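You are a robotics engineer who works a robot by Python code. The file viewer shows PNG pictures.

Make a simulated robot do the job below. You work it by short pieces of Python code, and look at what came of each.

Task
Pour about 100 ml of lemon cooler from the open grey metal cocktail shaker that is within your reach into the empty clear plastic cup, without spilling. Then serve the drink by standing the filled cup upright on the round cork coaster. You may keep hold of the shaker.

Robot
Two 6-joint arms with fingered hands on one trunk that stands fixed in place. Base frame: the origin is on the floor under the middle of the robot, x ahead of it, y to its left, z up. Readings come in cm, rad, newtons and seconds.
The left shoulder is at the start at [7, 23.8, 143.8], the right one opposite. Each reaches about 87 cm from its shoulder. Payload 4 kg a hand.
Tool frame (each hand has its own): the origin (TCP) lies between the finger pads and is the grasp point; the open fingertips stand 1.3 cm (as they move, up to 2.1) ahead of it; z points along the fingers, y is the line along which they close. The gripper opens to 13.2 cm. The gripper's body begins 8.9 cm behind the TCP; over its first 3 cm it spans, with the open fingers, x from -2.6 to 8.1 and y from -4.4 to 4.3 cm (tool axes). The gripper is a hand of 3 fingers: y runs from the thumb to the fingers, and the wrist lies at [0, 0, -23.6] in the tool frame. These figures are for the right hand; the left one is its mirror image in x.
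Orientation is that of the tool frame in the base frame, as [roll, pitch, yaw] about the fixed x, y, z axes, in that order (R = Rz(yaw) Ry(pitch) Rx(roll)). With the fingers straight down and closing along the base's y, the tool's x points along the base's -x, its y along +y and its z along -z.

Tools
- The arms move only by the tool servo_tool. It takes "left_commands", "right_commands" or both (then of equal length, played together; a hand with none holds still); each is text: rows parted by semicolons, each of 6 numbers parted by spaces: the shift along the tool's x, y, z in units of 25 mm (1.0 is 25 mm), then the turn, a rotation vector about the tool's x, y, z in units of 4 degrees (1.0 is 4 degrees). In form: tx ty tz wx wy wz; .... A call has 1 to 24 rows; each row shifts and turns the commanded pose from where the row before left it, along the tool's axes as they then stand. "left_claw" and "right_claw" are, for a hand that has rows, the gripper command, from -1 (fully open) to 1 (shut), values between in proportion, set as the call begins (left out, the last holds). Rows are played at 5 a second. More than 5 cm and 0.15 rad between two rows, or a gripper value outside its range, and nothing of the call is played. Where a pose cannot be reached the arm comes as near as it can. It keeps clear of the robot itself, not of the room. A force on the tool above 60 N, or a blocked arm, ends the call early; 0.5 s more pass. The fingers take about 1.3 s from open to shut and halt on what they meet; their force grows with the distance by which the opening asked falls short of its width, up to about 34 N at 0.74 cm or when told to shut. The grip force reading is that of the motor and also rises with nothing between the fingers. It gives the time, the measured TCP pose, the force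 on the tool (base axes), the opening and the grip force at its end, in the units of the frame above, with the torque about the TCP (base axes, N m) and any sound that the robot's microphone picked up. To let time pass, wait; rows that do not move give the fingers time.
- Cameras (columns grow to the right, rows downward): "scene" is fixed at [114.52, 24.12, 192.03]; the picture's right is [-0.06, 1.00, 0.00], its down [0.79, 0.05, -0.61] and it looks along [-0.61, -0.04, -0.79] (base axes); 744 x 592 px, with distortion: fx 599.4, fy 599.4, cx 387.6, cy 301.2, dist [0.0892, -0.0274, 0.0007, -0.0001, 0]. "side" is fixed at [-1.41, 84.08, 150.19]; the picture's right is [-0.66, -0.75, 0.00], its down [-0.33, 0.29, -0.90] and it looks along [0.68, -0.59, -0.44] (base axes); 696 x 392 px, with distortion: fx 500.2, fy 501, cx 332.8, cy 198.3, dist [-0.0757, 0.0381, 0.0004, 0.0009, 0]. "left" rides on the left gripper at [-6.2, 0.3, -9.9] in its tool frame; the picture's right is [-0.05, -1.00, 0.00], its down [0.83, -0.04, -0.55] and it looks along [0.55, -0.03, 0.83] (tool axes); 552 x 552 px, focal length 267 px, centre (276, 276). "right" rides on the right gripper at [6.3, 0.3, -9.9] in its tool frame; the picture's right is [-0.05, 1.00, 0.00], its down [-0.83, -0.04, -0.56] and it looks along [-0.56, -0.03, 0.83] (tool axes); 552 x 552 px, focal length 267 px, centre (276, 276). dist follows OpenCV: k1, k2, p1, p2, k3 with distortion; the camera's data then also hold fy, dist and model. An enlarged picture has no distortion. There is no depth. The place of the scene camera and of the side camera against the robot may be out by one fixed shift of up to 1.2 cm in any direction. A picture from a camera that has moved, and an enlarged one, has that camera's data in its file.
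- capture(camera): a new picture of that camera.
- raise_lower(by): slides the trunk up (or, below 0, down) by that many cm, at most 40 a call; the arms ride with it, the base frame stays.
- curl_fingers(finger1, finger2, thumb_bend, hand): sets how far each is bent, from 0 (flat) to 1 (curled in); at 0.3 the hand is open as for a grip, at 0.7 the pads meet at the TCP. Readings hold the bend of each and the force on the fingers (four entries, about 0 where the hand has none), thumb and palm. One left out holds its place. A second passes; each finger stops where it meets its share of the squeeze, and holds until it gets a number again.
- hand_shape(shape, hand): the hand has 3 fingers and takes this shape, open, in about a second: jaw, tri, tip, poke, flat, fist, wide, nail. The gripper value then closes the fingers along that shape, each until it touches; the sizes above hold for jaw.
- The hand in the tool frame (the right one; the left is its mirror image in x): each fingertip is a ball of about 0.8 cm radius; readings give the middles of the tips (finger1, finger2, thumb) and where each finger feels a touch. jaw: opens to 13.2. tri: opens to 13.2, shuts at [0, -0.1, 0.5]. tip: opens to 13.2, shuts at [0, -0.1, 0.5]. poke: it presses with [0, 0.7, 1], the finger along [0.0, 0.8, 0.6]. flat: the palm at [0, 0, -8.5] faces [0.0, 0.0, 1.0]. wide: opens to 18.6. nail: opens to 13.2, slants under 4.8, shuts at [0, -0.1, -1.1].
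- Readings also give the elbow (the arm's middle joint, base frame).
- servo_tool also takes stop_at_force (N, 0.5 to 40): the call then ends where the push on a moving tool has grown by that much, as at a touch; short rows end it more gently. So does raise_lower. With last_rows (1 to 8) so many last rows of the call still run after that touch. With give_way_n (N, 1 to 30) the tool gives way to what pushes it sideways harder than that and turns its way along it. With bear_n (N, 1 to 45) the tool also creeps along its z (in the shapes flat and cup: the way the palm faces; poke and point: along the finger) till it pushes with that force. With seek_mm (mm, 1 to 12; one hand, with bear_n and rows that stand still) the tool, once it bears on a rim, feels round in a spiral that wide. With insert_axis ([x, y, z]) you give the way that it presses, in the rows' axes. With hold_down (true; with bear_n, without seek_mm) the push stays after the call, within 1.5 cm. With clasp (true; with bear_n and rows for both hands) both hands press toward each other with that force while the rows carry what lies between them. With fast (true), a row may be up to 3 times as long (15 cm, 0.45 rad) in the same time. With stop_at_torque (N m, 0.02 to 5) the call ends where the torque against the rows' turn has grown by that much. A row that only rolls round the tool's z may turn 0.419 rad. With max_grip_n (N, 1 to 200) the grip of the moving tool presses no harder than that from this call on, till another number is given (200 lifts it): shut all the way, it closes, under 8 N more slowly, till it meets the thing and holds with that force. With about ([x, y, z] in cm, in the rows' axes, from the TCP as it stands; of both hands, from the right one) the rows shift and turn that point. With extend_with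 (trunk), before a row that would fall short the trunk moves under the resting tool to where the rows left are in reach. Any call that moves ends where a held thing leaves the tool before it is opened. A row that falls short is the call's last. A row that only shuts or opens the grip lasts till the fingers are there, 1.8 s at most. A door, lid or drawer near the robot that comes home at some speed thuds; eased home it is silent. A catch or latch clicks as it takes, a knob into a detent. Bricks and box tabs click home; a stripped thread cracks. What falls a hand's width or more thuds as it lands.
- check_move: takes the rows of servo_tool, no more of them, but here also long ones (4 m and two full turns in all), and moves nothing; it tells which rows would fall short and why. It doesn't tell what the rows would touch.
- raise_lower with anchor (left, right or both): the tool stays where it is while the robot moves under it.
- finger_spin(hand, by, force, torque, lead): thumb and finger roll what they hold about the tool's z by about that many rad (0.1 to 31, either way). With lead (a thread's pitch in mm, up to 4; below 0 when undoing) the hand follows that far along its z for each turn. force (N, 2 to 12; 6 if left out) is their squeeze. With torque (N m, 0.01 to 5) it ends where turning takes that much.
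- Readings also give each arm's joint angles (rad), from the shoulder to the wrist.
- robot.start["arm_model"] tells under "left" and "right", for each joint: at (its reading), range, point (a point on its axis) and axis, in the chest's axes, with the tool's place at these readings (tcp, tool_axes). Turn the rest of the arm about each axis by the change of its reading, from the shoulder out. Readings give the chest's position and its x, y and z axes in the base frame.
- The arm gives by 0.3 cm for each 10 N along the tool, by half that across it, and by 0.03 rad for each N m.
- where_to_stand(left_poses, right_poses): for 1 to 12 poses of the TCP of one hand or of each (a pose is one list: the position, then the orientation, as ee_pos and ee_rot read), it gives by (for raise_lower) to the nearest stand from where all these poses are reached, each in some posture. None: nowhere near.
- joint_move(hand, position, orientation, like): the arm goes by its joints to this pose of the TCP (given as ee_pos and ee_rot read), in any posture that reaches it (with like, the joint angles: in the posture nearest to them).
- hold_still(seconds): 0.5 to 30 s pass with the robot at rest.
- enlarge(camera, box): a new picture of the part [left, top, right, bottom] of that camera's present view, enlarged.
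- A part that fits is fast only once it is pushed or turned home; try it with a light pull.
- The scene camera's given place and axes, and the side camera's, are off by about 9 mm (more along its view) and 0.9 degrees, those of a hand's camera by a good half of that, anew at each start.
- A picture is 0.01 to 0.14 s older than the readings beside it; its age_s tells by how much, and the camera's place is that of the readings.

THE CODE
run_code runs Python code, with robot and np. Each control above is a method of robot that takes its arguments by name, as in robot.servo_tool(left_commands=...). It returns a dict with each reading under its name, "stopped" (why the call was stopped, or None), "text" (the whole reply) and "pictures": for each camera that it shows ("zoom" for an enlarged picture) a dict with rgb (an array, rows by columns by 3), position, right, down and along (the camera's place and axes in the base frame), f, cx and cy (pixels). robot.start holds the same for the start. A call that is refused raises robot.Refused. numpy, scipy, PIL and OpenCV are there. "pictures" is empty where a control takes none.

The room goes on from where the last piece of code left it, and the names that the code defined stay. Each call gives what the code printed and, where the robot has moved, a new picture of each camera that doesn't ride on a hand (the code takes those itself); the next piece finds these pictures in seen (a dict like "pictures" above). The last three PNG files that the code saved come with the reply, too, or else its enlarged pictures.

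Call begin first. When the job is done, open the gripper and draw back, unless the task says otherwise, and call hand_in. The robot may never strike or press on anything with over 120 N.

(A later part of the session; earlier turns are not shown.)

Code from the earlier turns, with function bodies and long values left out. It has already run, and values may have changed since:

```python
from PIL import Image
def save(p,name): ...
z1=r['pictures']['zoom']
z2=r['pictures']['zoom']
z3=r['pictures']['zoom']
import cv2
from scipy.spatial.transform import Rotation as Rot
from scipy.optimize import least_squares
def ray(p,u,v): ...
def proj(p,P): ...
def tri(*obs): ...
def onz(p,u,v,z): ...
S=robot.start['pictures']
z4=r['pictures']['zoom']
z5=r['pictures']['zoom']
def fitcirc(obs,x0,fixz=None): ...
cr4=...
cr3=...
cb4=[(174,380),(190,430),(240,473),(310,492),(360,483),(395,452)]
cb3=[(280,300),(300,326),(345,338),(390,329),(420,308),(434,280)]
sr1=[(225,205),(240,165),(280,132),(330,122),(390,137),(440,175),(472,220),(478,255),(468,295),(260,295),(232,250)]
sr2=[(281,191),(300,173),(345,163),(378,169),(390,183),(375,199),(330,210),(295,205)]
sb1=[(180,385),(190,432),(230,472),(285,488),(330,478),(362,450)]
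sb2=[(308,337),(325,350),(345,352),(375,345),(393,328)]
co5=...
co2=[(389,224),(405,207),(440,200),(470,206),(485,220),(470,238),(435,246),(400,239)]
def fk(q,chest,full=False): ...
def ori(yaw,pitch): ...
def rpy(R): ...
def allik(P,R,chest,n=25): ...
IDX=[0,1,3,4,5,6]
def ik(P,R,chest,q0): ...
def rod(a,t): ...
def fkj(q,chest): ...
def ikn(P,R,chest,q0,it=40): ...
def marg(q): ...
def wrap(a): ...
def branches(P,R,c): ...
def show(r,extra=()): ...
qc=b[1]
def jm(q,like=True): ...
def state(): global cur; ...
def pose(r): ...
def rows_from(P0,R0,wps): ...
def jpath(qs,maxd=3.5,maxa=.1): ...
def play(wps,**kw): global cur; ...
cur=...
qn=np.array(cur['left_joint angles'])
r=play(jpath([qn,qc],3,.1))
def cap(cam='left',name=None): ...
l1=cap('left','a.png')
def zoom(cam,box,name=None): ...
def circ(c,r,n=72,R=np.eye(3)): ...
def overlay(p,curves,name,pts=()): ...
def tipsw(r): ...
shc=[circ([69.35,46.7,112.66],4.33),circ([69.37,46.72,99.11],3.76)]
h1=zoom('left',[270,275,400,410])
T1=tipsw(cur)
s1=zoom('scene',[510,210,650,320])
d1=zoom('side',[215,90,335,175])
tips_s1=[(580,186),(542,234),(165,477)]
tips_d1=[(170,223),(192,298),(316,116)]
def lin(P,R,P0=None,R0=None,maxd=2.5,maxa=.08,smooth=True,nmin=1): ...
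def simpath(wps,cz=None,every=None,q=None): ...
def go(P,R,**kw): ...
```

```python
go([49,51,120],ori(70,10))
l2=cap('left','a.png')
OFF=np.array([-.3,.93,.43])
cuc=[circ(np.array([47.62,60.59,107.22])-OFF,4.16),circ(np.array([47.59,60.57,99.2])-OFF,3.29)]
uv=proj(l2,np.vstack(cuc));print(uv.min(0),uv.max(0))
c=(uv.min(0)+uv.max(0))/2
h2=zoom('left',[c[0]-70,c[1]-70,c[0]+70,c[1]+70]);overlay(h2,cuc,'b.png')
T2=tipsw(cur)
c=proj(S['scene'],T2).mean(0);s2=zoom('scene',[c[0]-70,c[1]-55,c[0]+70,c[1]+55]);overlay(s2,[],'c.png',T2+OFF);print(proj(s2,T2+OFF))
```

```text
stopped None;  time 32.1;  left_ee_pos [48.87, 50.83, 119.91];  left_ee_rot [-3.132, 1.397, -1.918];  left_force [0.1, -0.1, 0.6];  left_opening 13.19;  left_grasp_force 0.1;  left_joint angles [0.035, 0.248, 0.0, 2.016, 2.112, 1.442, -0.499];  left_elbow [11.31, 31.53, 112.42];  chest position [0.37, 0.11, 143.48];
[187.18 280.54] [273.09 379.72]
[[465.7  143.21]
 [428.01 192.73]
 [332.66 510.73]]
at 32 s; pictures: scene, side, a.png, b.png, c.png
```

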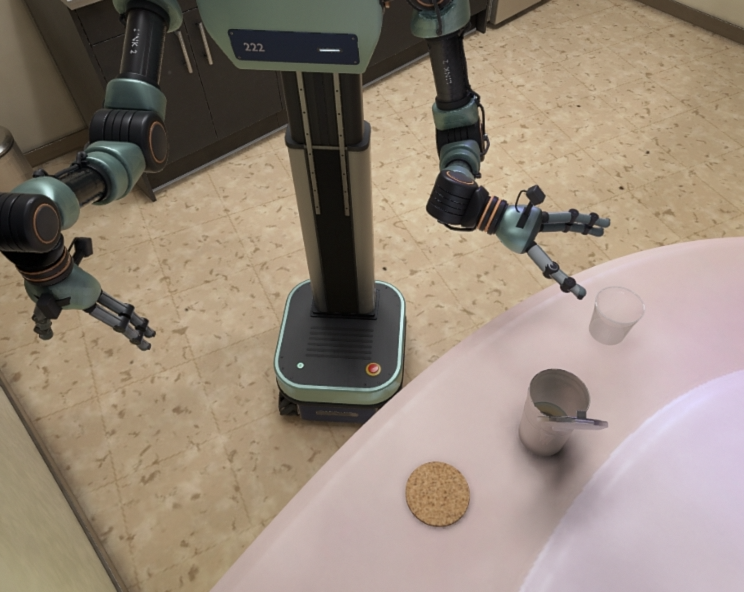

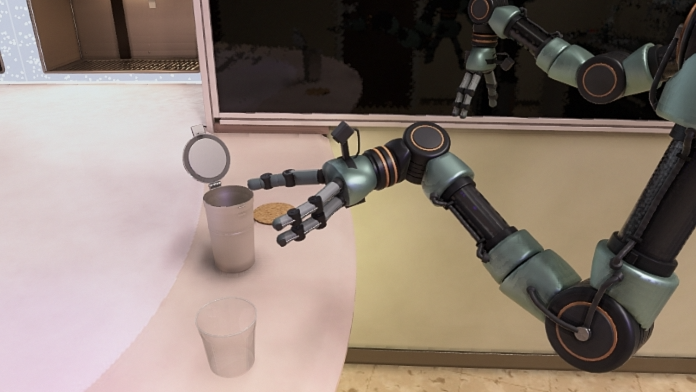

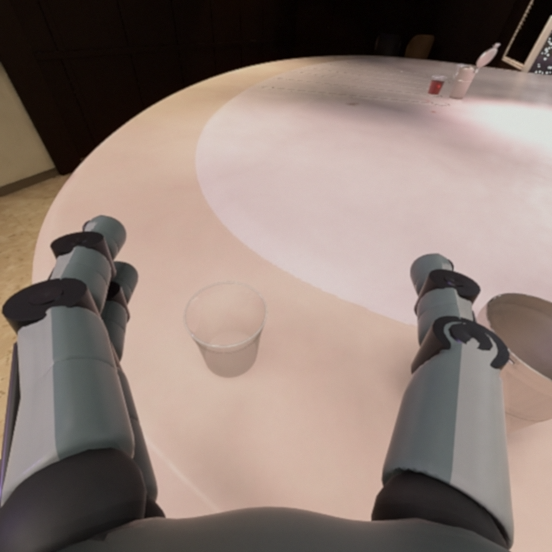

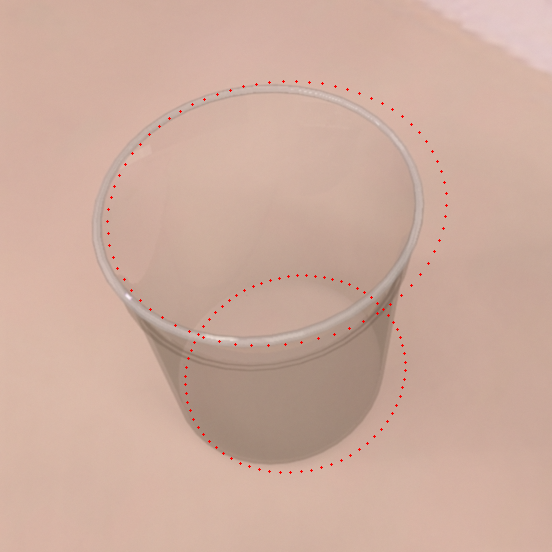

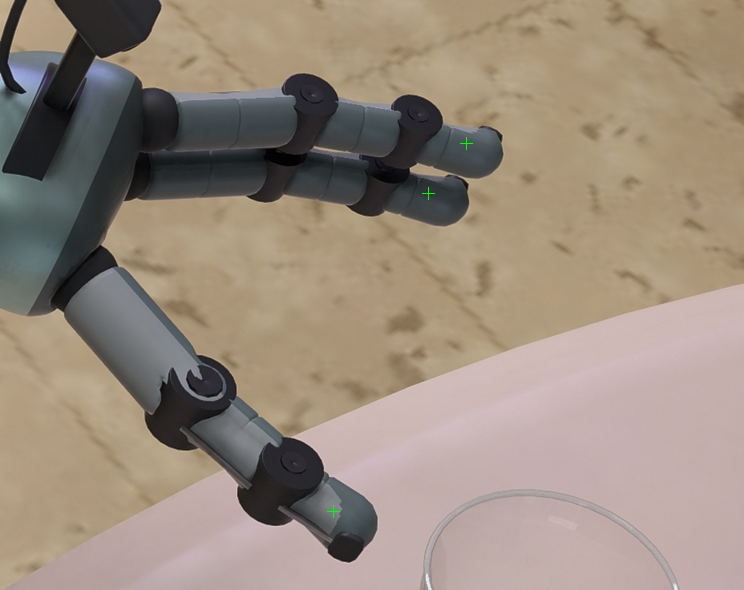

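```python
def campose_corr(p,kind,x,Rtool=None):
    # x: 6 params (shift cm, rot rad) in the camera's own axes
    M=np.stack([p['right'],p['down'],p['along']],1);u,_,vt=np.linalg.svd(M);M=u@vt
    M2=M@Rot.from_rotvec(x[3:]).as_matrix();q=dict(p)
    q['position']=np.array(p['position'])+M@x[:3];q['right'],q['down'],q['along']=M2.T
    return q
srh=[(122,175),(135,125),(180,82),(255,64),(330,75),(410,125),(445,175),(455,225),(440,278),(395,322),(330,338),(250,326),(180,287),(138,235)]
sbh=[(103,430),(120,478),(165,516),(222,528),(265,517)]
crh=[(93,225),(110,165),(170,110),(270,85),(340,95),(400,135),(424,200),(405,265),(340,320),(240,346),(165,330),(110,282)]
cbh=[(195,433),(230,456),(275,464),(330,450),(368,418)]
OBS=[('scene',z1,'sr',sr1),('side',z2,'sr',sr2),('left',h1,'sr',srh),('scene',z1,'sb',sb1),('side',z2,'sb',sb2),('left',h1,'sb',sbh),
('scene',z4,'cr',cr4),('side',z3,'cr',cr3),('left',h2,'cr',crh),('scene',z4,'cb',cb4),('side',z3,'cb',cb3),('left',h2,'cb',cbh),('scene',z5,'co',co5),('side',z2,'co',co2)]
TOBS=[('scene',s1,T1,tips_s1),('side',d1,T1,tips_d1),('scene',s2,T2,[(477,153),(444,201),(347,519)]),('left',l2,T2,[(103,236),(121,278),(432,274)])]
def unpack(x):
    cams={'scene':x[0:6],'side':x[6:12],'left':x[12:18]};y=x[18:]
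    return cams,{'sr':(y[0],y[1],y[2],y[3]),'sb':(y[0],y[1],y[4]+.1,y[5]),'cr':(y[6],y[7],y[8],y[9]),'cb':(y[6],y[7],y[4]+.1,y[10]),'co':(y[11],y[12],y[4]+y[14],y[13])}
def bres(x):
    cams,C=unpack(x);out=[]
    for k,p,n,pts in OBS:
        q=campose_corr(p,k,cams[k]);cx,cy,z,r_=C[n]
        for u,v in pts:
            P=onz(q,u,v,z);out.append((np.hypot(P[0]-cx,P[1]-cy)-r_)/(.12 if n in('sb','cb') else .08))
    for k,p,T,pts in TOBS:
        q=campose_corr(p,k,cams[k])
        for t,(u,v) in zip(T,pts):
            o,d=ray(q,u,v);out+=list(np.cross(t-o,d)/.15)
    for k,s in [('scene',1),('side',1),('left',.4)]: out+=list(cams[k][:3]/(.9*s))+list(cams[k][3:]/(.01*(s if s==1 else .6)))
    out.append((x[-1]-.5)/.2)
    return np.array(out)
x0=np.r_[np.zeros(18),69.6,45.8,112.2,4.3,98.7,3.7,47.9,59.7,106.8,4.1,3.3,80.5,28.8,5,.5]
sol=least_squares(bres,x0);CAMS,C=unpack(sol.x)
print(np.std(sol.fun));print({k:np.round(v,2) for k,v in C.items()});print({k:np.r_[v[:3],np.degrees(v[3:])] for k,v in CAMS.items()})
print(np.sqrt(np.diag(np.linalg.inv(sol.jac.T@sol.jac)))[18:])
def cc(p,k): return campose_corr(p,k,CAMS[k])
```

```text
0.5832704343845674
{'sr': array([ 69.64,  45.78, 112.14,   4.39]), 'sb': array([69.64, 45.78, 98.31,  3.72]), 'cr': array([ 47.63,  59.78, 106.54,   4.18]), 'cb': array([47.63, 59.78, 98.31,  3.18]), 'co': array([80.6 , 28.72, 98.55,  5.02])}
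{'scene': array([-0.6 ,  0.36, -0.34, -0.03, -0.44, -0.27]), 'side': array([ 0.23,  0.15, -0.43, -0.  ,  0.19,  0.03]), 'left': array([ 0.25, -0.18, -0.39, -0.5 , -0.  ,  0.28])}
[0.1  0.08 0.11 0.03 0.19 0.05 0.08 0.1  0.14 0.02 0.05 0.16 0.15 0.03 0.09]
at 32 s; pictures: none, as the robot has not moved
```

```python
Z='0 0 0 0 0 0'
cur=robot.servo_tool(left_commands=';'.join([Z]*5),left_claw=-0.18);show(cur,['left_fingertips','left_bend'])
T3=tipsw(cur);P,R=pose(cur)
c=proj(S['scene'],P-4*R[:,2])[0];s3=zoom('scene',[c[0]-65,c[1]-55,c[0]+65,c[1]+55])
overlay(cc(s3,'scene'),[circ(P-1.0*R[:,2]-1.2*R[:,0],3.95,R=R[:,[1,2,0]])],'a.png',T3)
cap('left','b.png')
for i in range(2):
    r=robot.hold_still(seconds=30);print(r['left_mean force'],r['right_mean force'])
cur=r
```

```text
stopped None;  time 34.5;  left_ee_pos [48.89, 50.82, 119.92];  left_ee_rot [-3.134, 1.394, -1.92];  left_force [0.8, 0.2, 0.7];  left_mean force [-0.04, -0.01, 0.29];  left_opening 7.82;  left_grasp_force 0.0;  left_joint angles [0.035, 0.248, 0.0, 2.016, 2.112, 1.442, -0.499];  left_elbow [11.14, 31.47, 112.44];  chest position [0.38, 0.1, 143.48];  left_fingertips [[-1.21, 4.73, 0.48], [1.22, 4.69, 0.48], [0.05, -4.87, 0.37]];  left_bend [0.47, 0.47, 0.46];
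[0.03, -0.07, -0.03] [-0.02, -0.02, -0.01]
[-0.02, 0.02, 0.05] [-0.01, 0.03, -0.01]
at 95 s; pictures: scene, side, a.png, b.png
```

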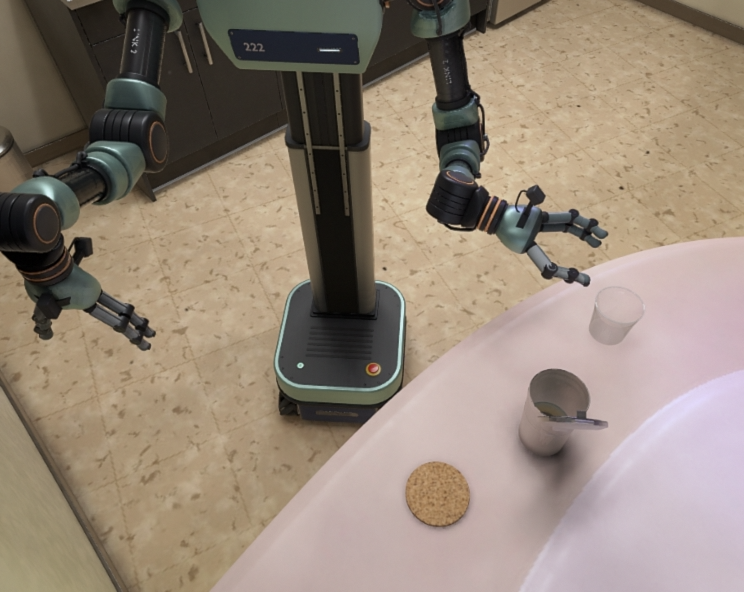

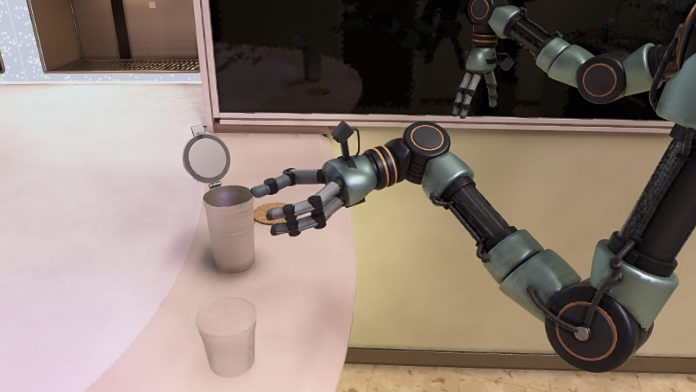

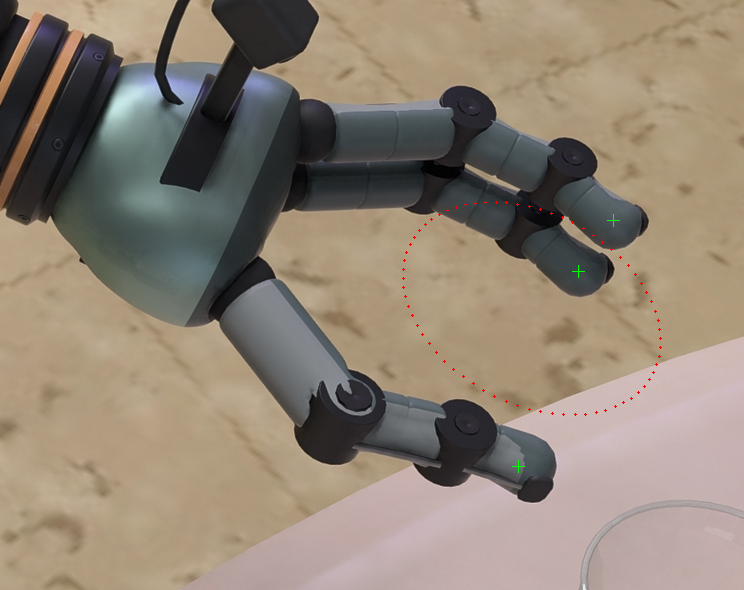

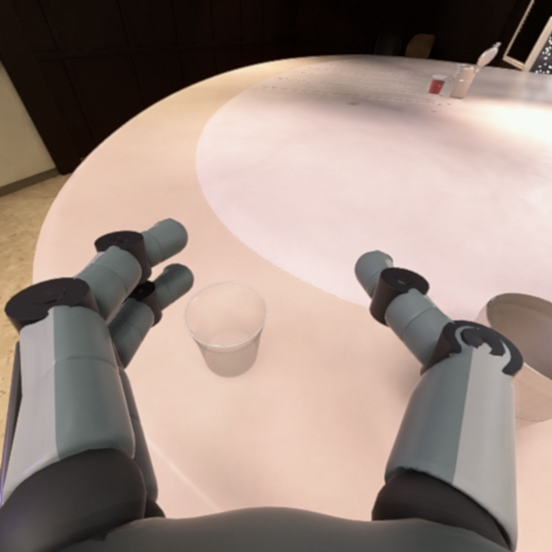

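```python
ZT=98.3
B0=np.array([69.64,45.78,ZT]);CUP=np.array([47.63,59.78,ZT]);RIMZ=106.55
Rg=ori(22,10);Pg=B0+[0,0,6.0]+1.3*Rg[:,2]
Ppre=Pg-9*ori(22,0)[:,2]
def Rz(a): return Rot.from_euler('z',a,degrees=True).as_matrix()
def dirv(a): return np.array([np.cos(np.radians(a)),np.sin(np.radians(a)),0])
def pourpose(th,lip,pyaw,p0,Pg=Pg,Rg=Rg,B=B0):
    L0=B+4.39*dirv(p0)+[0,0,13.85]
    M=Rot.from_rotvec(dirv(pyaw+90)*np.radians(th)).as_matrix()@Rz(pyaw-p0)
    return np.array(lip)+M@(Pg-L0),M@Rg
for cz in [143.5,148]:
    print('chest',cz)
    w=lin([58,41,112],ori(40,10));w+=lin(Ppre,Rg,*w[-1]);w+=lin(Pg,Rg,*w[-1]);w+=lin(Pg+[0,0,4],Rg,*w[-1]);qg=simpath(w,cz)
    for p0 in [80,100]:
        for pyaw in [125,140,155]:
            lip=CUP-4*dirv(pyaw);lip[2]=117
            w2=lin(*pourpose(0,lip-3*dirv(pyaw),pyaw,p0),*w[-1])
            for th in np.arange(5,86,5):
                lip=CUP-np.interp(th,[0,45,65],[7,3,1])*dirv(pyaw);lip[2]=np.interp(th,[0,45,65,80],[117,113,109.5,108.5])
                w2.append(pourpose(th,lip,pyaw,p0))
            print(p0,pyaw,end=' ');simpath(w2,cz,q=qg)
```

```text
chest 143.5
margin 0.44 min|q6| 0.26 err 0.01 maxdq 0.18 elbowz 111.6 [ 0.26  0.32  1.29  2.42  0.34 -0.51]
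80 125 margin -0.40 min|q6| 0.35 err 0.01 maxdq 0.18 elbowz 112.7 [-0.29  1.09  1.96  3.26  0.89  1.19]
80 140 margin -0.23 min|q6| 0.35 err 0.01 maxdq 0.12 elbowz 113.9 [-0.03  0.76  1.87  3.09  1.16  1.04]
80 155 margin -0.00 min|q6| 0.35 err 0.00 maxdq 0.09 elbowz 114.4 [0.17 0.57 1.71 2.87 1.33 1.05]
100 125 margin 0.26 min|q6| 0.36 err 0.01 maxdq 0.15 elbowz 113.5 [-0.35  0.87  1.9   2.57  0.7   1.46]
100 140 margin 0.33 min|q6| 0.35 err 0.01 maxdq 0.11 elbowz 113.3 [-0.13  0.62  1.81  2.53  0.9   1.24]
100 155 margin 0.45 min|q6| 0.35 err 0.01 maxdq 0.09 elbowz 114.2 [0.07 0.45 1.65 2.37 1.07 1.22]
chest 148
margin 0.48 min|q6| 0.24 err 0.01 maxdq 0.31 elbowz 116.0 [ 0.29  0.29  1.11  1.99  0.26 -0.1 ]
80 125 margin -0.31 min|q6| 0.27 err 0.01 maxdq 0.14 elbowz 117.1 [-0.25  0.9   1.87  3.18  0.82  1.06]
80 140 margin -0.13 min|q6| 0.26 err 0.01 maxdq 0.10 elbowz 118.4 [-0.04  0.66  1.77  3.    1.05  1.03]
80 155 margin -1.28 min|q6| 0.26 err 1.35 maxdq 0.20 elbowz 119.0 [ 1.67  0.43 -1.24  0.81  0.7   2.75]
100 125 margin 0.40 min|q6| 0.27 err 0.01 maxdq 0.14 elbowz 117.5 [-0.31  0.72  1.77  2.43  0.58  1.47]
100 140 margin 0.47 min|q6| 0.27 err 0.01 maxdq 0.11 elbowz 117.7 [-0.12  0.53  1.69  2.39  0.79  1.32]
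100 155 margin 0.59 min|q6| 0.27 err 0.01 maxdq 0.09 elbowz 118.6 [0.07 0.4  1.52 2.26 0.98 1.33]
at 95 s; pictures: none, as the robot has not moved
```

```python
for gy,gp in [(20,10),(18,5),(15,3)]:
  Rg_=ori(gy,gp);Pg_=B0+[0,0,6.2]+1.3*Rg_[:,2]
  for cz in [141,144,147]:
    c=np.array([.4,.1,cz]);s=f'{gy} {gp} {cz} '
    for P in [Pg_-9*dirv(gy),Pg_,Pg_+[0,0,4]]:
        b,_=branches(P,Rg_,c);s+=str(b[1][4:6])
    for pyaw in [145,155,165]:
        lip=CUP-dirv(pyaw);lip[2]=108.5
        b,_=branches(*pourpose(80,lip,pyaw,85,Pg_,Rg_),c);s+=f' | {pyaw} '+('none' if b is None else str(b[1][[1,3,4,5]]))
    print(s)
```

```text
20 10 141 [2.4  0.41][2.39 0.28][2.65 0.37] | 145 [0.64 1.85 2.85 1.22] | 155 [0.52 1.73 2.7  1.32] | 165 [0.44 1.58 2.57 1.4 ]
20 10 144 [2.2  0.34][2.04 0.22][2.47 0.3 ] | 145 [0.59 1.78 2.79 1.15] | 155 [0.48 1.66 2.66 1.25] | 165 [0.42 1.51 2.53 1.33]
20 10 147 [1.92 0.3 ][1.5 0.2][2.18 0.23] | 145 [0.54 1.71 2.73 1.07] | 155 [0.45 1.59 2.61 1.18] | 165 [0.39 1.44 2.49 1.27]
18 5 141 [2.04 0.31][1.81 0.19][2.35 0.25] | 145 [0.54 1.81 2.7  1.25] | 155 [0.45 1.67 2.56 1.34] | 165 [0.39 1.5  2.43 1.42]
18 5 144 [1.73 0.28][1.24 0.2 ][1.97 0.2 ] | 145 [0.5  1.74 2.64 1.18] | 155 [0.42 1.6  2.51 1.27] | 165 [0.36 1.44 2.4  1.36]
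18 5 147 [1.36 0.28][0.79 0.26][1.43 0.19] | 145 [0.46 1.67 2.58 1.11] | 155 [0.39 1.53 2.46 1.21] | 165 [0.34 1.36 2.36 1.3 ]
15 3 141 [1.81 0.25][1.31 0.15][2.18 0.17] | 145 [0.5  1.79 2.59 1.23] | 155 [0.41 1.64 2.45 1.31] | 165 [0.36 1.47 2.34 1.4 ]
15 3 144 [1.4  0.24][0.76 0.21][1.54 0.14] | 145 [0.46 1.72 2.53 1.16] | 155 [0.38 1.57 2.41 1.25] | 165 [0.34 1.4  2.3  1.35]
15 3 147 [1.02 0.27][0.46 0.31][0.91 0.18] | 145 [0.42 1.64 2.47 1.09] | 155 [0.36 1.49 2.36 1.19] | 165 [0.32 1.31 2.27 1.29]
at 95 s; pictures: none, as the robot has not moved
```

```python
Rg=ori(20,9);Pg=B0+[0,0,6.1]+1.3*Rg[:,2];Ppre=Pg-9*dirv(20)
w=lin([58,41,112],ori(40,10));w2=lin(Ppre,Rg,*w[-1],maxd=1.5,maxa=.05);simpath(w+w2)
go([58,41,112],ori(40,10),left_claw=-1)
go(Ppre,Rg,maxd=1.5,maxa=.05)
l3=cap('left')
shc=[circ([69.64,45.78,112.14],4.39),circ([69.64,45.78,98.31],3.72)]
overlay(cc(l3,'left'),shc,'a.png')
print(Ppre,Pg)
```

```text
margin 0.49 min|q6| 0.34 err 0.01 maxdq 0.09 elbowz 111.6 [-0.03  0.32  1.52  2.15  0.34 -0.23]
  stopped None;  time 97.0;  left_ee_pos [58.05, 40.9, 111.97];  left_ee_rot [-3.126, 1.401, -2.425];  left_force [0.4, -0.3, 0.9];  left_opening 13.16;  left_grasp_force 0.1;  left_joint angles [-0.045, 0.086, 0.0, 1.862, 2.142, 0.829, -0.506];  left_elbow [8.66, 26.32, 111.44];  chest position [0.38, 0.07, 143.48];
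  stopped None;  time 99.7;  left_ee_pos [62.28, 43.34, 104.17];  left_ee_rot [3.13, 1.408, -2.801];  left_force [-0.2, -0.4, -0.5];  left_opening 13.16;  left_grasp_force 0.1;  left_joint angles [-0.037, 0.326, 0.0, 1.541, 2.183, 0.353, -0.25];  left_elbow [8.77, 33.8, 112.9];  chest position [0.38, 0.11, 143.48];
[ 62.39  43.14 104.2 ] [ 70.85  46.22 104.2 ]
at 100 s; pictures: scene, side, a.png
```

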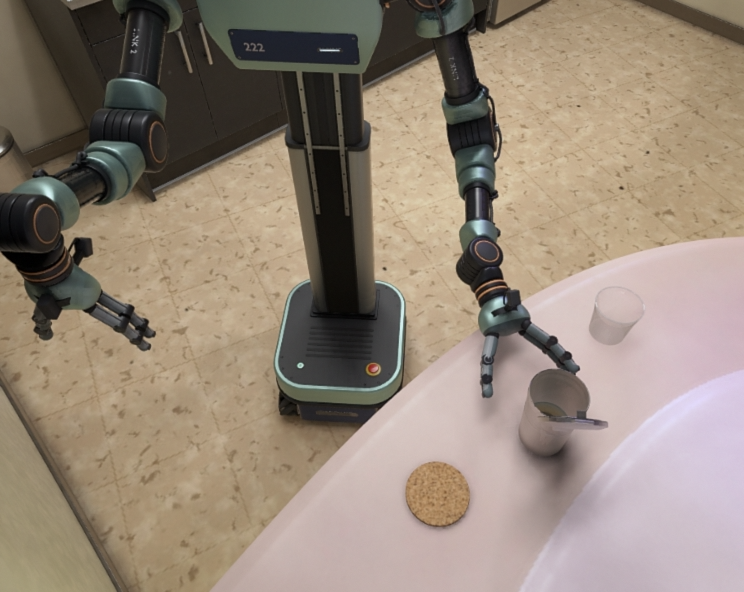

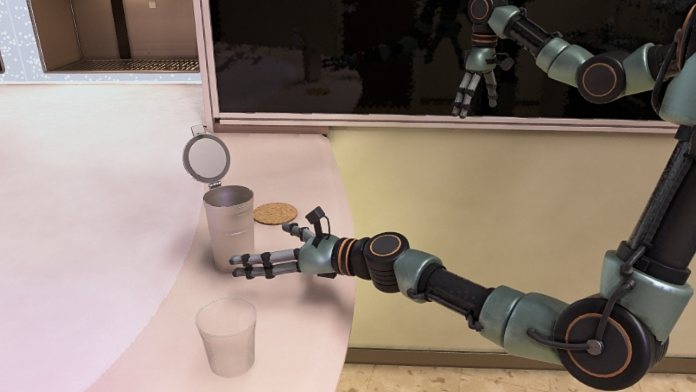

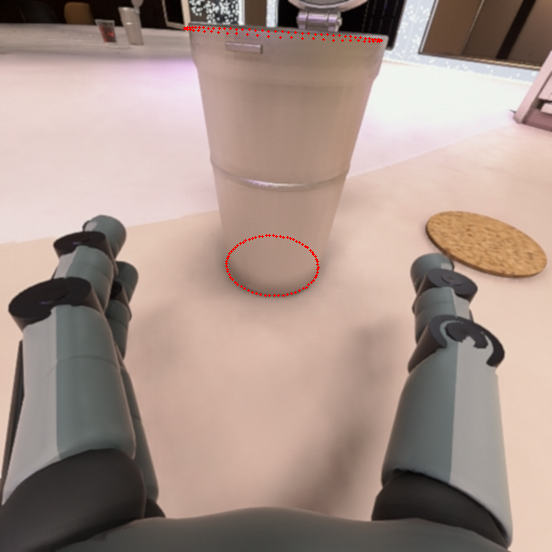

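```python
q3=cc(l3,'left')
o,d=ray(q3,280,186);t=np.linspace(5,25,2000);PP=o+np.outer(t,d);i=np.argmax(np.hypot(PP[:,0]-69.64,PP[:,1]-45.78)<4.05);print('ridge z',PP[i,2]-ZT)
for uv in [(189,27),(388,39)]:
    o,d=ray(q3,*uv);n=np.array([-d[1],d[0]]);n/=np.linalg.norm(n);print('tangent dist',(B0[:2]-o[:2])@n)
go(Pg-0.12*Rg[:,1],Rg,maxd=1.0,maxa=.05)
l4=cap('left');overlay(cc(l4,'left'),shc,'a.png')
zoom('scene',[490,340,640,480],'b.png');
```

```text
ridge z 8.35517874728535
tangent dist -4.183299879951043
tangent dist 4.676807515987333
  stopped None;  time 103.0;  left_ee_pos [70.82, 46.18, 104.09];  left_ee_rot [-3.14, 1.413, -2.795];  left_force [-0.2, 0.1, -0.6];  left_opening 13.16;  left_grasp_force 0.0;  left_joint angles [0.269, 0.307, 0.0, 1.155, 2.004, 0.22, -0.101];  left_elbow [17.97, 33.37, 114.86];  chest position [0.42, 0.11, 143.48];
at 103 s; pictures: scene, side, a.png, b.png
```

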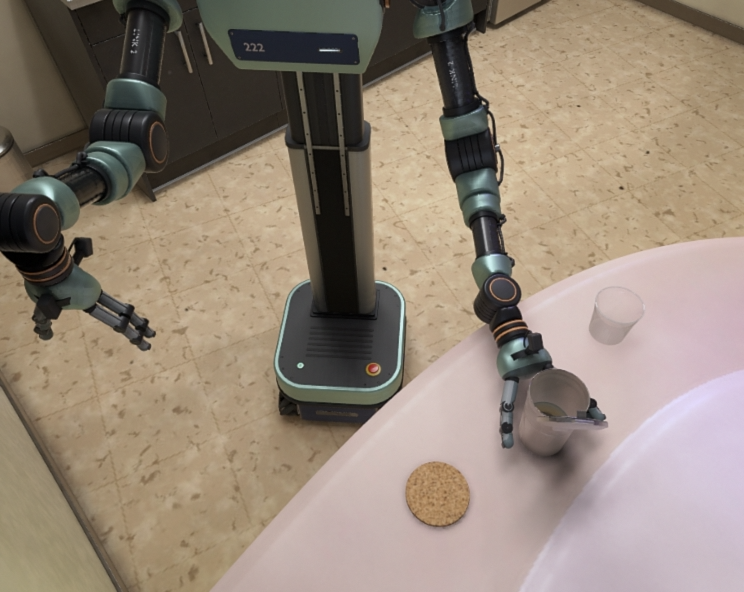

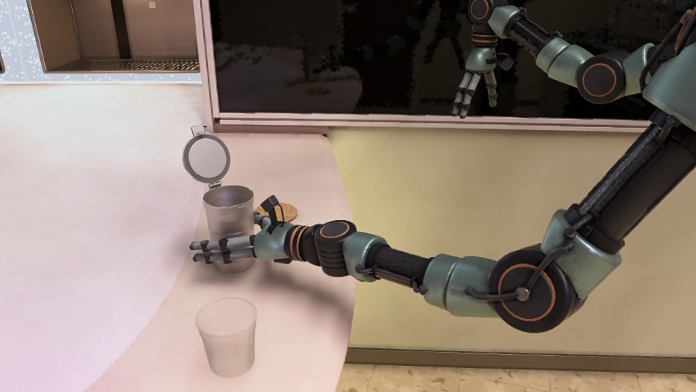

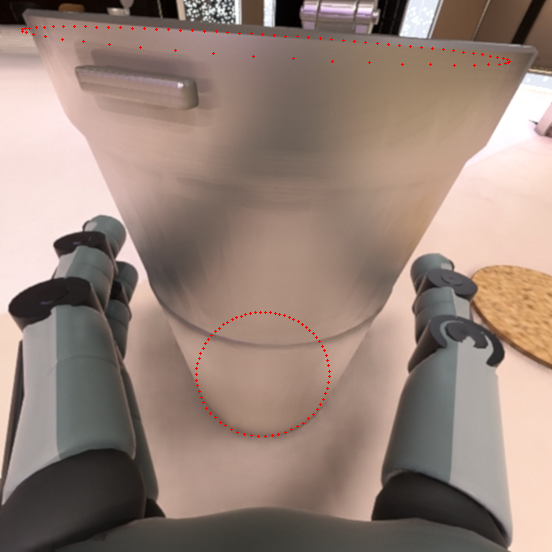

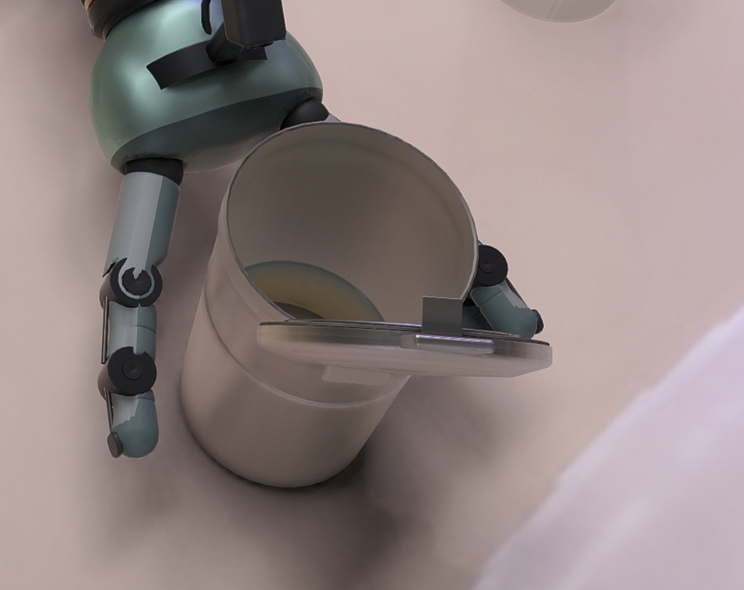

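```python
EX=['left_fingertips','left_finger forces','left_wrist_torque']
cur=robot.servo_tool(left_commands=';'.join([Z]*3),left_claw=-0.4);show(cur)
cur=robot.servo_tool(left_commands=';'.join([Z]*8),left_claw=1,max_grip_n=7);show(cur,EX)
cur=robot.servo_tool(left_commands=';'.join([Z]*8),left_claw=1,max_grip_n=25);show(cur,EX)
print([l for l in cur['text'].split('\n') if 'touch' in l])
l5=cap('left');overlay(cc(l5,'left'),shc,'a.png')
s5=zoom('scene',[490,340,640,480],'b.png')
```

```text
stopped None;  time 104.7;  left_ee_pos [70.83, 46.19, 104.08];  left_ee_rot [-3.138, 1.413, -2.793];  left_force [0.7, 0.4, -0.1];  left_mean force [-0.06, -0.14, 0.22];  left_opening 9.03;  left_grasp_force 0.1;  left_joint angles [0.269, 0.307, 0.0, 1.155, 2.004, 0.22, -0.101];  left_elbow [17.97, 33.37, 114.86];  chest position [0.35, -0.03, 143.48];
  stopped None;  time 108.1;  left_ee_pos [70.82, 46.05, 104.09];  left_ee_rot [-3.138, 1.413, -2.793];  left_force [0.3, 0.1, 0.3];  left_mean force [0.4, 0.62, 0.07];  left_opening 6.51;  left_grasp_force 7.0;  left_joint angles [0.267, 0.307, 0.0, 1.161, 2.016, 0.223, -0.115];  left_elbow [17.96, 33.42, 114.68];  chest position [0.4, 0.01, 143.48];  left_fingertips [[-1.17, 3.9, 0.44], [1.15, 4.15, 0.5], [0.02, -4.19, 0.37]];  left_finger forces [3.7, 3.7, 0.0, 0.0, 6.9, 0.0];  left_wrist_torque [0.05, 0.02, 0.0];
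  stopped None;  time 109.8;  left_ee_pos [70.83, 46.01, 104.13];  left_ee_rot [-3.14, 1.415, -2.793];  left_force [0.4, 0.2, -0.4];  left_mean force [0.23, 0.06, -0.03];  left_opening 5.95;  left_grasp_force 24.6;  left_joint angles [0.267, 0.305, 0.0, 1.162, 2.012, 0.223, -0.113];  left_elbow [17.83, 33.59, 114.88];  chest position [0.55, 0.06, 143.52];  left_fingertips [[-1.11, 3.84, 0.5], [1.25, 3.86, 0.57], [-0.03, -3.74, 0.38]];  left_finger forces [13.1, 12.5, 0.1, 0.0, 26.7, 0.1];  left_wrist_torque [0.03, -0.05, 0.01];
['left_touch: [[-1.11, 3.51, 0.1], [1.16, 3.46, 0.15], [0.06, -3.5, -0.94]]']
at 110 s; pictures: scene, side, a.png, b.png
```

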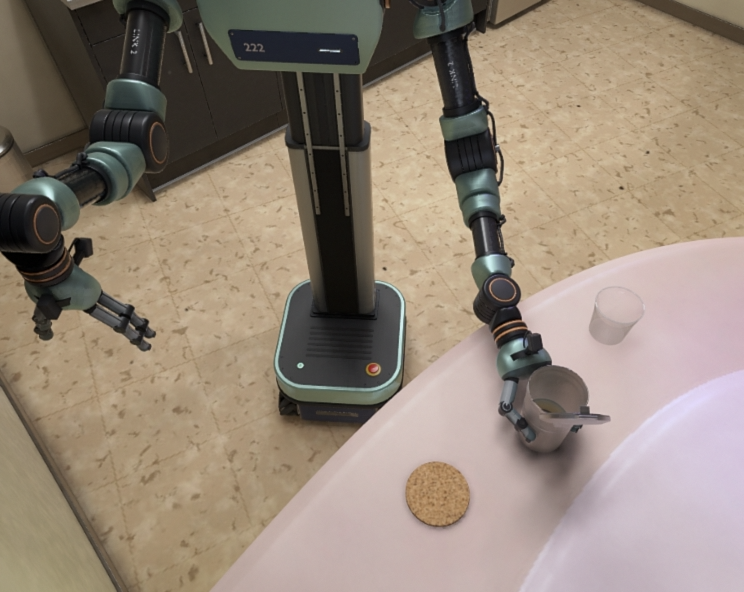

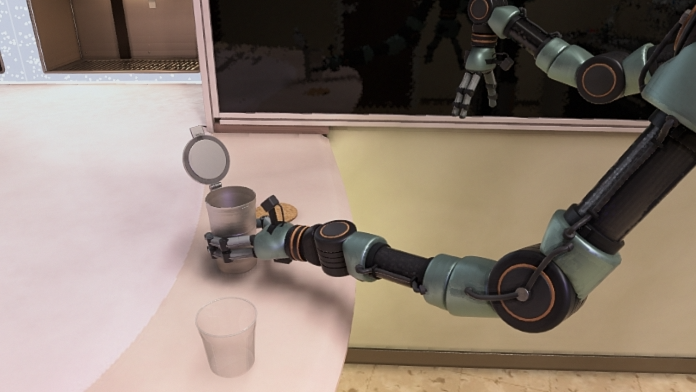

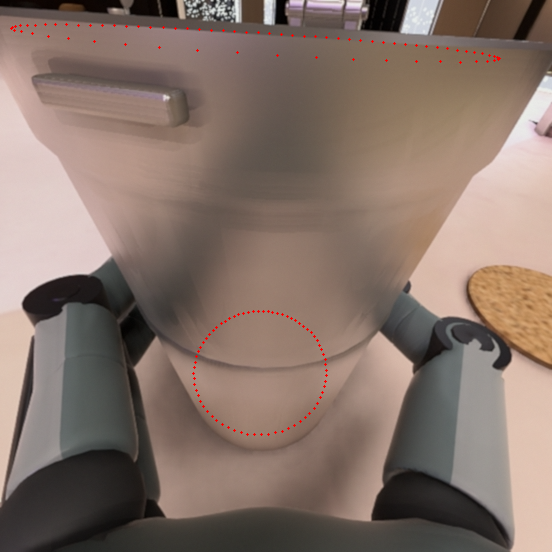

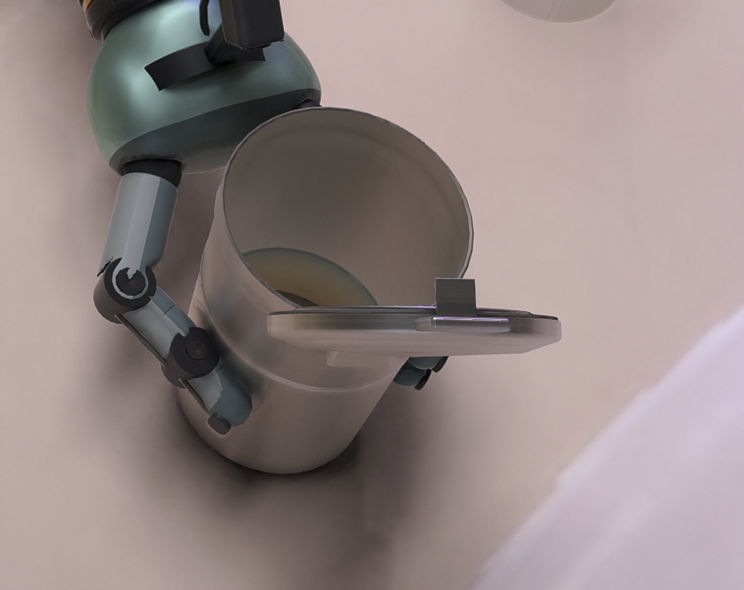

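```python
Pgrasp,Rgrasp=pose(cur)
go(Pgrasp+[0,0,4],Rgrasp,maxd=.6)
def weigh(n=3):
    global cur
    F=[]
    for i in range(n):
        cur=robot.hold_still(seconds=30);F.append(cur['left_mean force'])
    F=np.array(F);print('Fz',F[:,2],'mean',np.round(F.mean(0),3).tolist());return F[:,2]
robot.hold_still(seconds=2)
W0=weigh(8);show(cur,EX)
Plift,Rlift=pose(cur)
l6=cap('left','a.png')
s6=zoom('scene',[500,335,640,465],'b.png')
d6=zoom('side',[170,100,290,275],'c.png')
```

```text
stopped None;  time 112.1;  left_ee_pos [70.94, 46.13, 108.35];  left_ee_rot [-3.137, 1.418, -2.793];  left_force [0.5, -0.1, -4.3];  left_opening 4.66;  left_grasp_force 24.9;  left_joint angles [0.241, 0.342, 0.0, 1.321, 2.447, 0.304, -0.525];  left_elbow [17.13, 34.56, 114.84];  chest position [0.56, 0.09, 143.52];
Fz [-4.12 -4.16 -4.11 -4.1  -4.13 -4.12 -4.09 -4.1 ] mean [0.019, -0.009, -4.116]
  stopped None;  time 354.2;  left_ee_pos [70.94, 46.12, 108.34];  left_ee_rot [-3.136, 1.418, -2.793];  left_force [0.2, -0.2, -4.1];  left_mean force [-0.04, -0.01, -4.1];  left_opening 4.66;  left_grasp_force 25.2;  left_joint angles [0.241, 0.342, 0.0, 1.321, 2.445, 0.304, -0.524];  left_elbow [17.13, 34.56, 114.84];  chest position [0.56, 0.09, 143.52];  left_fingertips [[-1.13, 2.79, 0.42], [1.18, 2.7, 0.41], [0.0, -3.09, 0.3]];  left_finger forces [21.3, 12.7, 0.1, 0.0, 32.5, 0.0];  left_wrist_torque [0.01, -0.07, -0.02];
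at 354 s; pictures: scene, side, a.png, b.png, c.png
```

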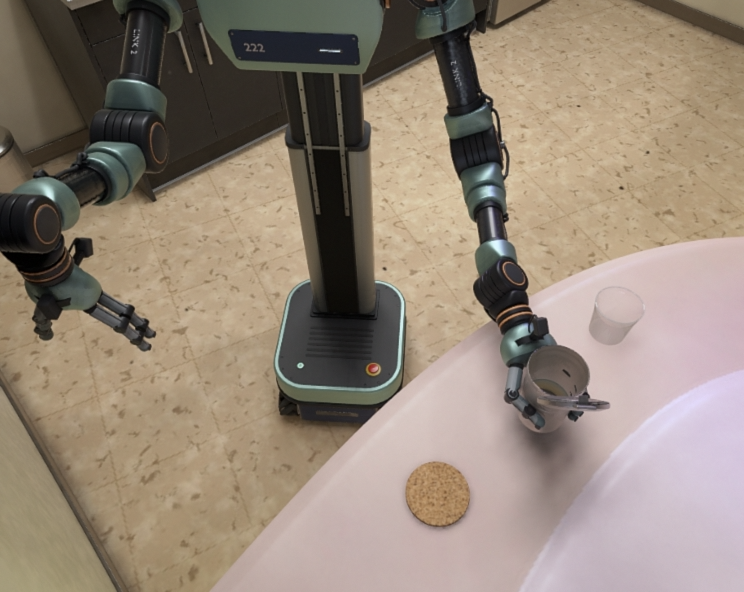

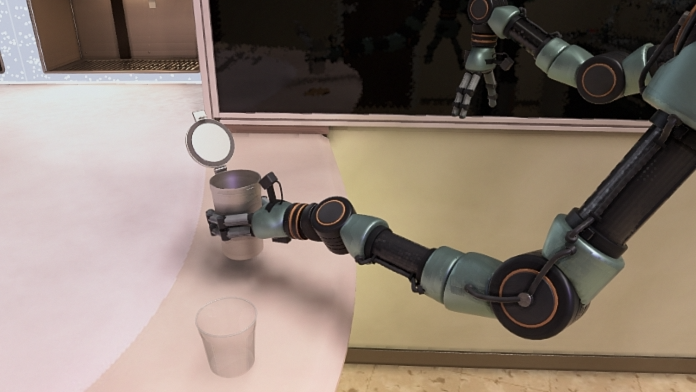

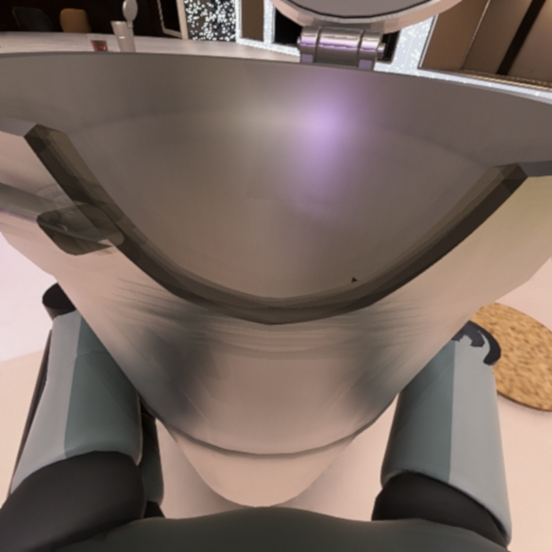

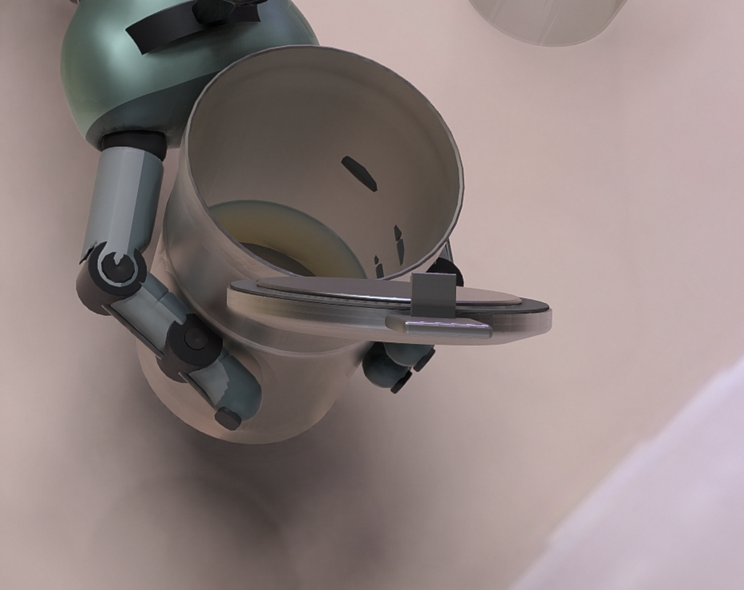

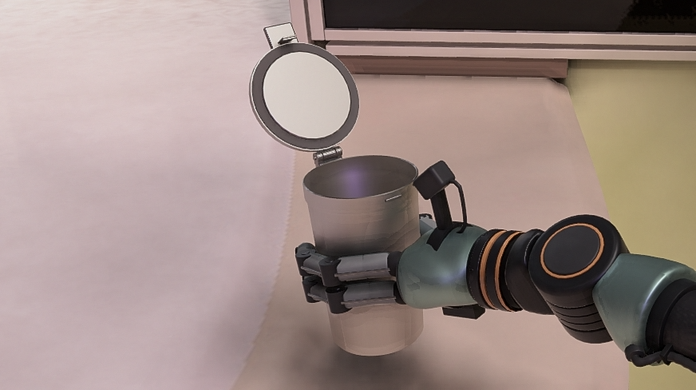

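```python
def circres(p,pts,c,a,r_):
    out=[]
    for u,v in pts:
        o,d=ray(p,u,v);P=o+d*((c-o)@a)/(d@a);out.append(np.linalg.norm(P-c)-r_)
    return out
HS=13.85
def fitshaker(obs,c0,a0):
    e1=np.cross(a0,[1,0,0.3]);e1/=np.linalg.norm(e1);e2=np.cross(a0,e1)
    def un(x):
        a=a0+x[3]*e1+x[4]*e2;return x[:3],a/np.linalg.norm(a)
    def res(x):
        c,a=un(x);out=[]
        for p,n,pts in obs:
            out+=circres(p,pts,c,a,4.39) if n=='r' else circres(p,pts,c-a*(HS-.1),a,3.72)
        return out
    s=least_squares(res,np.r_[c0,0,0]);return (*un(s.x),np.std(s.fun))
S6,D6=cc(s6,'scene'),cc(d6,'side')
obs=[(S6,'r',[(187,150),(200,100),(245,58),(305,45),(370,58),(425,100),(458,155),(464,195),(450,240),(410,272),(230,240),(200,200)]),
(S6,'b',[(137,340),(150,392),(190,428),(250,444),(300,434),(335,405)]),
(D6,'r',[(304,182),(320,166),(370,155),(400,159),(417,172),(405,187),(360,199),(320,195)]),
(D6,'b',[(335,340),(350,352),(372,356),(400,350),(422,333)])]
c6,a6,e=fitshaker(obs,np.array([69,45.5,116.]),np.array([0,0,1.]));print(c6,a6,e,np.degrees(np.arccos(a6[2])))
ct=Rlift.T@(c6-Plift);at=Rlift.T@a6;print('tool',ct,at)
tab,e=tri((S6,434,274),(D6,278,26));v=tab-c6;print('tab',tab,e,v@a6,v-(v@a6)*a6)
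tab0,e=tri((cc(z1,'scene'),442,298),(cc(z2,'side'),269,38));print(tab0-[69.64,45.78,112.14])
def frame(a):
    e1=np.cross(a,[1,0.2,0.3]);e1/=np.linalg.norm(e1);return np.stack([e1,np.cross(a,e1),a],1)
def shcurves(c,a): return [circ(c,4.39,R=frame(a)),circ(c-a*(HS-.1),3.72,R=frame(a))]
overlay(S6,shcurves(c6,a6),'a.png')
d7=zoom('side',[190,150,300,210]);overlay(cc(d7,'side'),shcurves(c6,a6),'b.png')
d8=zoom('side',[190,215,300,275]);overlay(cc(d8,'side'),shcurves(c6,a6),'c.png')
print(cur['text'])
```

```text
[ 67.76  45.15 115.77] [0.03 0.   1.  ] 0.08200259542883798 1.8638137526855576
tool [-6.84  0.15 -4.41] [-0.99 -0.01 -0.12]
tab [ 77.43  45.37 125.66] [0.4667228221785248, 0.4667228221785131] 10.197569593063339 [ 9.33  0.2  -0.3 ]
[ 8.29 -0.09 10.57]
time: 354.2
left_ee_pos: [70.94, 46.12, 108.34]
left_ee_rot: [-3.136, 1.418, -2.793]
left_force: [0.2, -0.2, -4.1]
left_mean force: [-0.04, -0.01, -4.1]
left_wrist_torque: [0.01, -0.07, -0.02]
left_opening: 4.66
left_grasp_force: 25.2
left_shape: jaw
left_bend: [0.59, 0.59, 0.54]
left_finger forces: [21.3, 12.7, 0.1, 0.0, 32.5, 0.0]
left_fingertips: [[-1.13, 2.79, 0.42], [1.18, 2.7, 0.41], [0.0, -3.09, 0.3]]
left_touch: [[-1.26, 3.59, -5.99], [1.05, 3.9, -2.16], [0.06, -3.39, -1.91]]
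left_joint angles: [0.241, 0.342, 0.0, 1.321, 2.445, 0.304, -0.524]
left_elbow: [17.13, 34.56, 114.84]
right_ee_pos: [65.84, -23.59, 115.84]
right_ee_rot: [-3.14, 0.0, 3.141]
right_force: [0.2, -0.9, -0.3]
right_mean force: [0.03, 0.0, -0.01]
right_wrist_torque: [-0.04, 0.05, -0.02]
right_opening: 13.2
right_grasp_force: 0.2
right_shape: jaw
right_bend: [0.3, 0.3, 0.3]
right_finger forces: [0.1, 0.0, 0.0, 0.1, 0.1, 0.0]
right_fingertips: [[1.19, 7.42, 0.48], [-1.16, 7.37, 0.56], [0.0, -7.46, 0.46]]
right_joint angles: [1.0, 0.0, 0.0, 1.026, -0.002, -2.025, -1.571]
right_elbow: [35.88, -23.82, 128.57]
trunk travel left (down, up): [-88.4, 5.6]
chest position: [0.56, 0.09, 143.52]
chest axes: [[1.0, 0.0, -0.0038], [0.0, 1.0, -0.0009], [0.0038, 0.0009, 1.0]]
at 354 s; pictures: a.png, b.png, c.png
```

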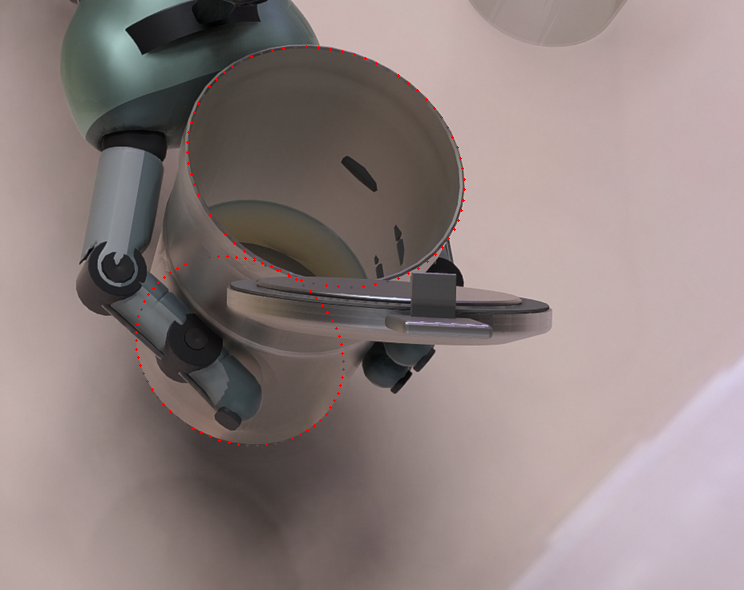

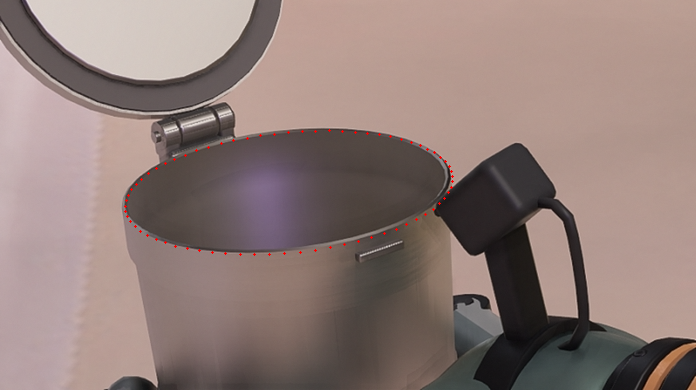

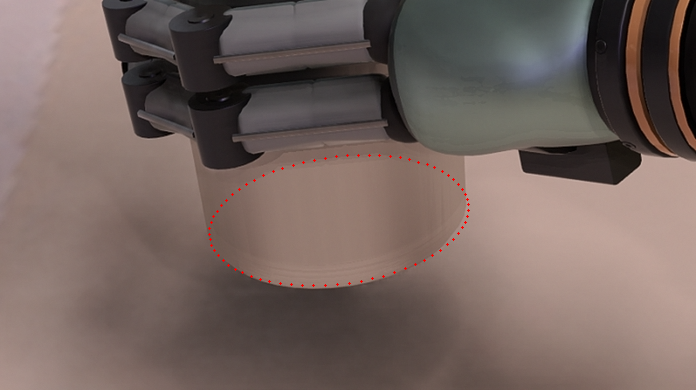

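```python
lv=[(cc(z1,'scene'),[(245,266),(290,260),(340,275),(385,320)]),(cc(h1,'left'),[(170,265),(210,257),(270,274),(310,305),(331,334)])]
for rr in [3.6,3.7,3.8]:
    s=least_squares(lambda x:[np.hypot(*(onz(p,u,v,x[0])[:2]-B0[:2]))-rr for p,pts in lv for u,v in pts],[103]);print(rr,s.x-ZT,s.fun)
# outer profile from silhouettes in the hand picture before the grasp
for L,Rr in [((193,62),(380,72)),((198,80),(373,88)),((210,158),(349,173)),((224,250),(326,255))]:
    ds=[];zs=[]
    for uv in (L,Rr):
        o,d=ray(q3,*uv);n=np.array([-d[1],d[0]]);n/=np.linalg.norm(n);ds.append((B0[:2]-o[:2])@n);t=((B0[:2]-o[:2])@d[:2])/(d[:2]@d[:2]);zs.append(o[2]+t*d[2]-ZT)
    print('outer r',(ds[1]-ds[0])/2,'z',np.mean(zs))
def onplane(p,uv,P,n):
    o,d=ray(p,*uv);return o+d*((P-o)@n)/(d@n)
for uv in [(117,266),(196,338)]:
    X=onplane(S6,uv,Plift-1.1*Rlift[:,0],Rlift[:,0]);print('thumb knuckle',Rlift.T@(X-Plift))
D8=cc(d8,'side')
for uv in [(197,25),(122,2)]:
    X=onplane(D8,uv,Plift-2.3*Rlift[:,0],Rlift[:,0]);print('finger knuckle',Rlift.T@(X-Plift))
def rin(z): return np.interp(z,[0,11.3,12.1,13.85],[3.6,4.05,4.25,4.28])
def vol_at(th,zb=.3):
    z=np.linspace(zb,HS,600);r_=rin(z);t=np.radians(th)
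    x0=4.28-(HS-z)*np.cos(t)/np.sin(t)
    x=np.clip(x0/r_,-1,1);A=r_**2*(np.arccos(x)-x*np.sqrt(1-x*x));return np.trapezoid(A,z) if hasattr(np,'trapezoid') else np.trapz(A,z)
print([(th,round(vol_at(th))) for th in range(58,88,2)])
```

```text
3.6 [4.78] [ 0.12  0.08  0.09  0.09 -0.   -0.02 -0.14 -0.11 -0.03]
3.7 [4.6] [ 0.09  0.08  0.1   0.08 -0.02 -0.01 -0.11 -0.11 -0.04]
3.8 [4.43] [ 0.06  0.08  0.11  0.06 -0.03  0.   -0.09 -0.1  -0.06]
outer r 4.448441738133631 z 12.733636466753957
outer r 4.32003077293737 z 12.086409638407389
outer r 4.170653043503474 z 8.207503362657008
outer r 3.935226999784226 z 1.7144967644764435
thumb knuckle [-1.1  -5.65 -4.53]
thumb knuckle [-1.1  -4.01 -1.48]
finger knuckle [-2.3   6.17 -5.02]
finger knuckle [-2.3   5.43 -1.69]
[(58, 306), (60, 281), (62, 254), (64, 227), (66, 200), (68, 173), (70, 148), (72, 123), (74, 100), (76, 78), (78, 58), (80, 40), (82, 24), (84, 11), (86, 2)]
at 354 s; pictures: none, as the robot has not moved
```

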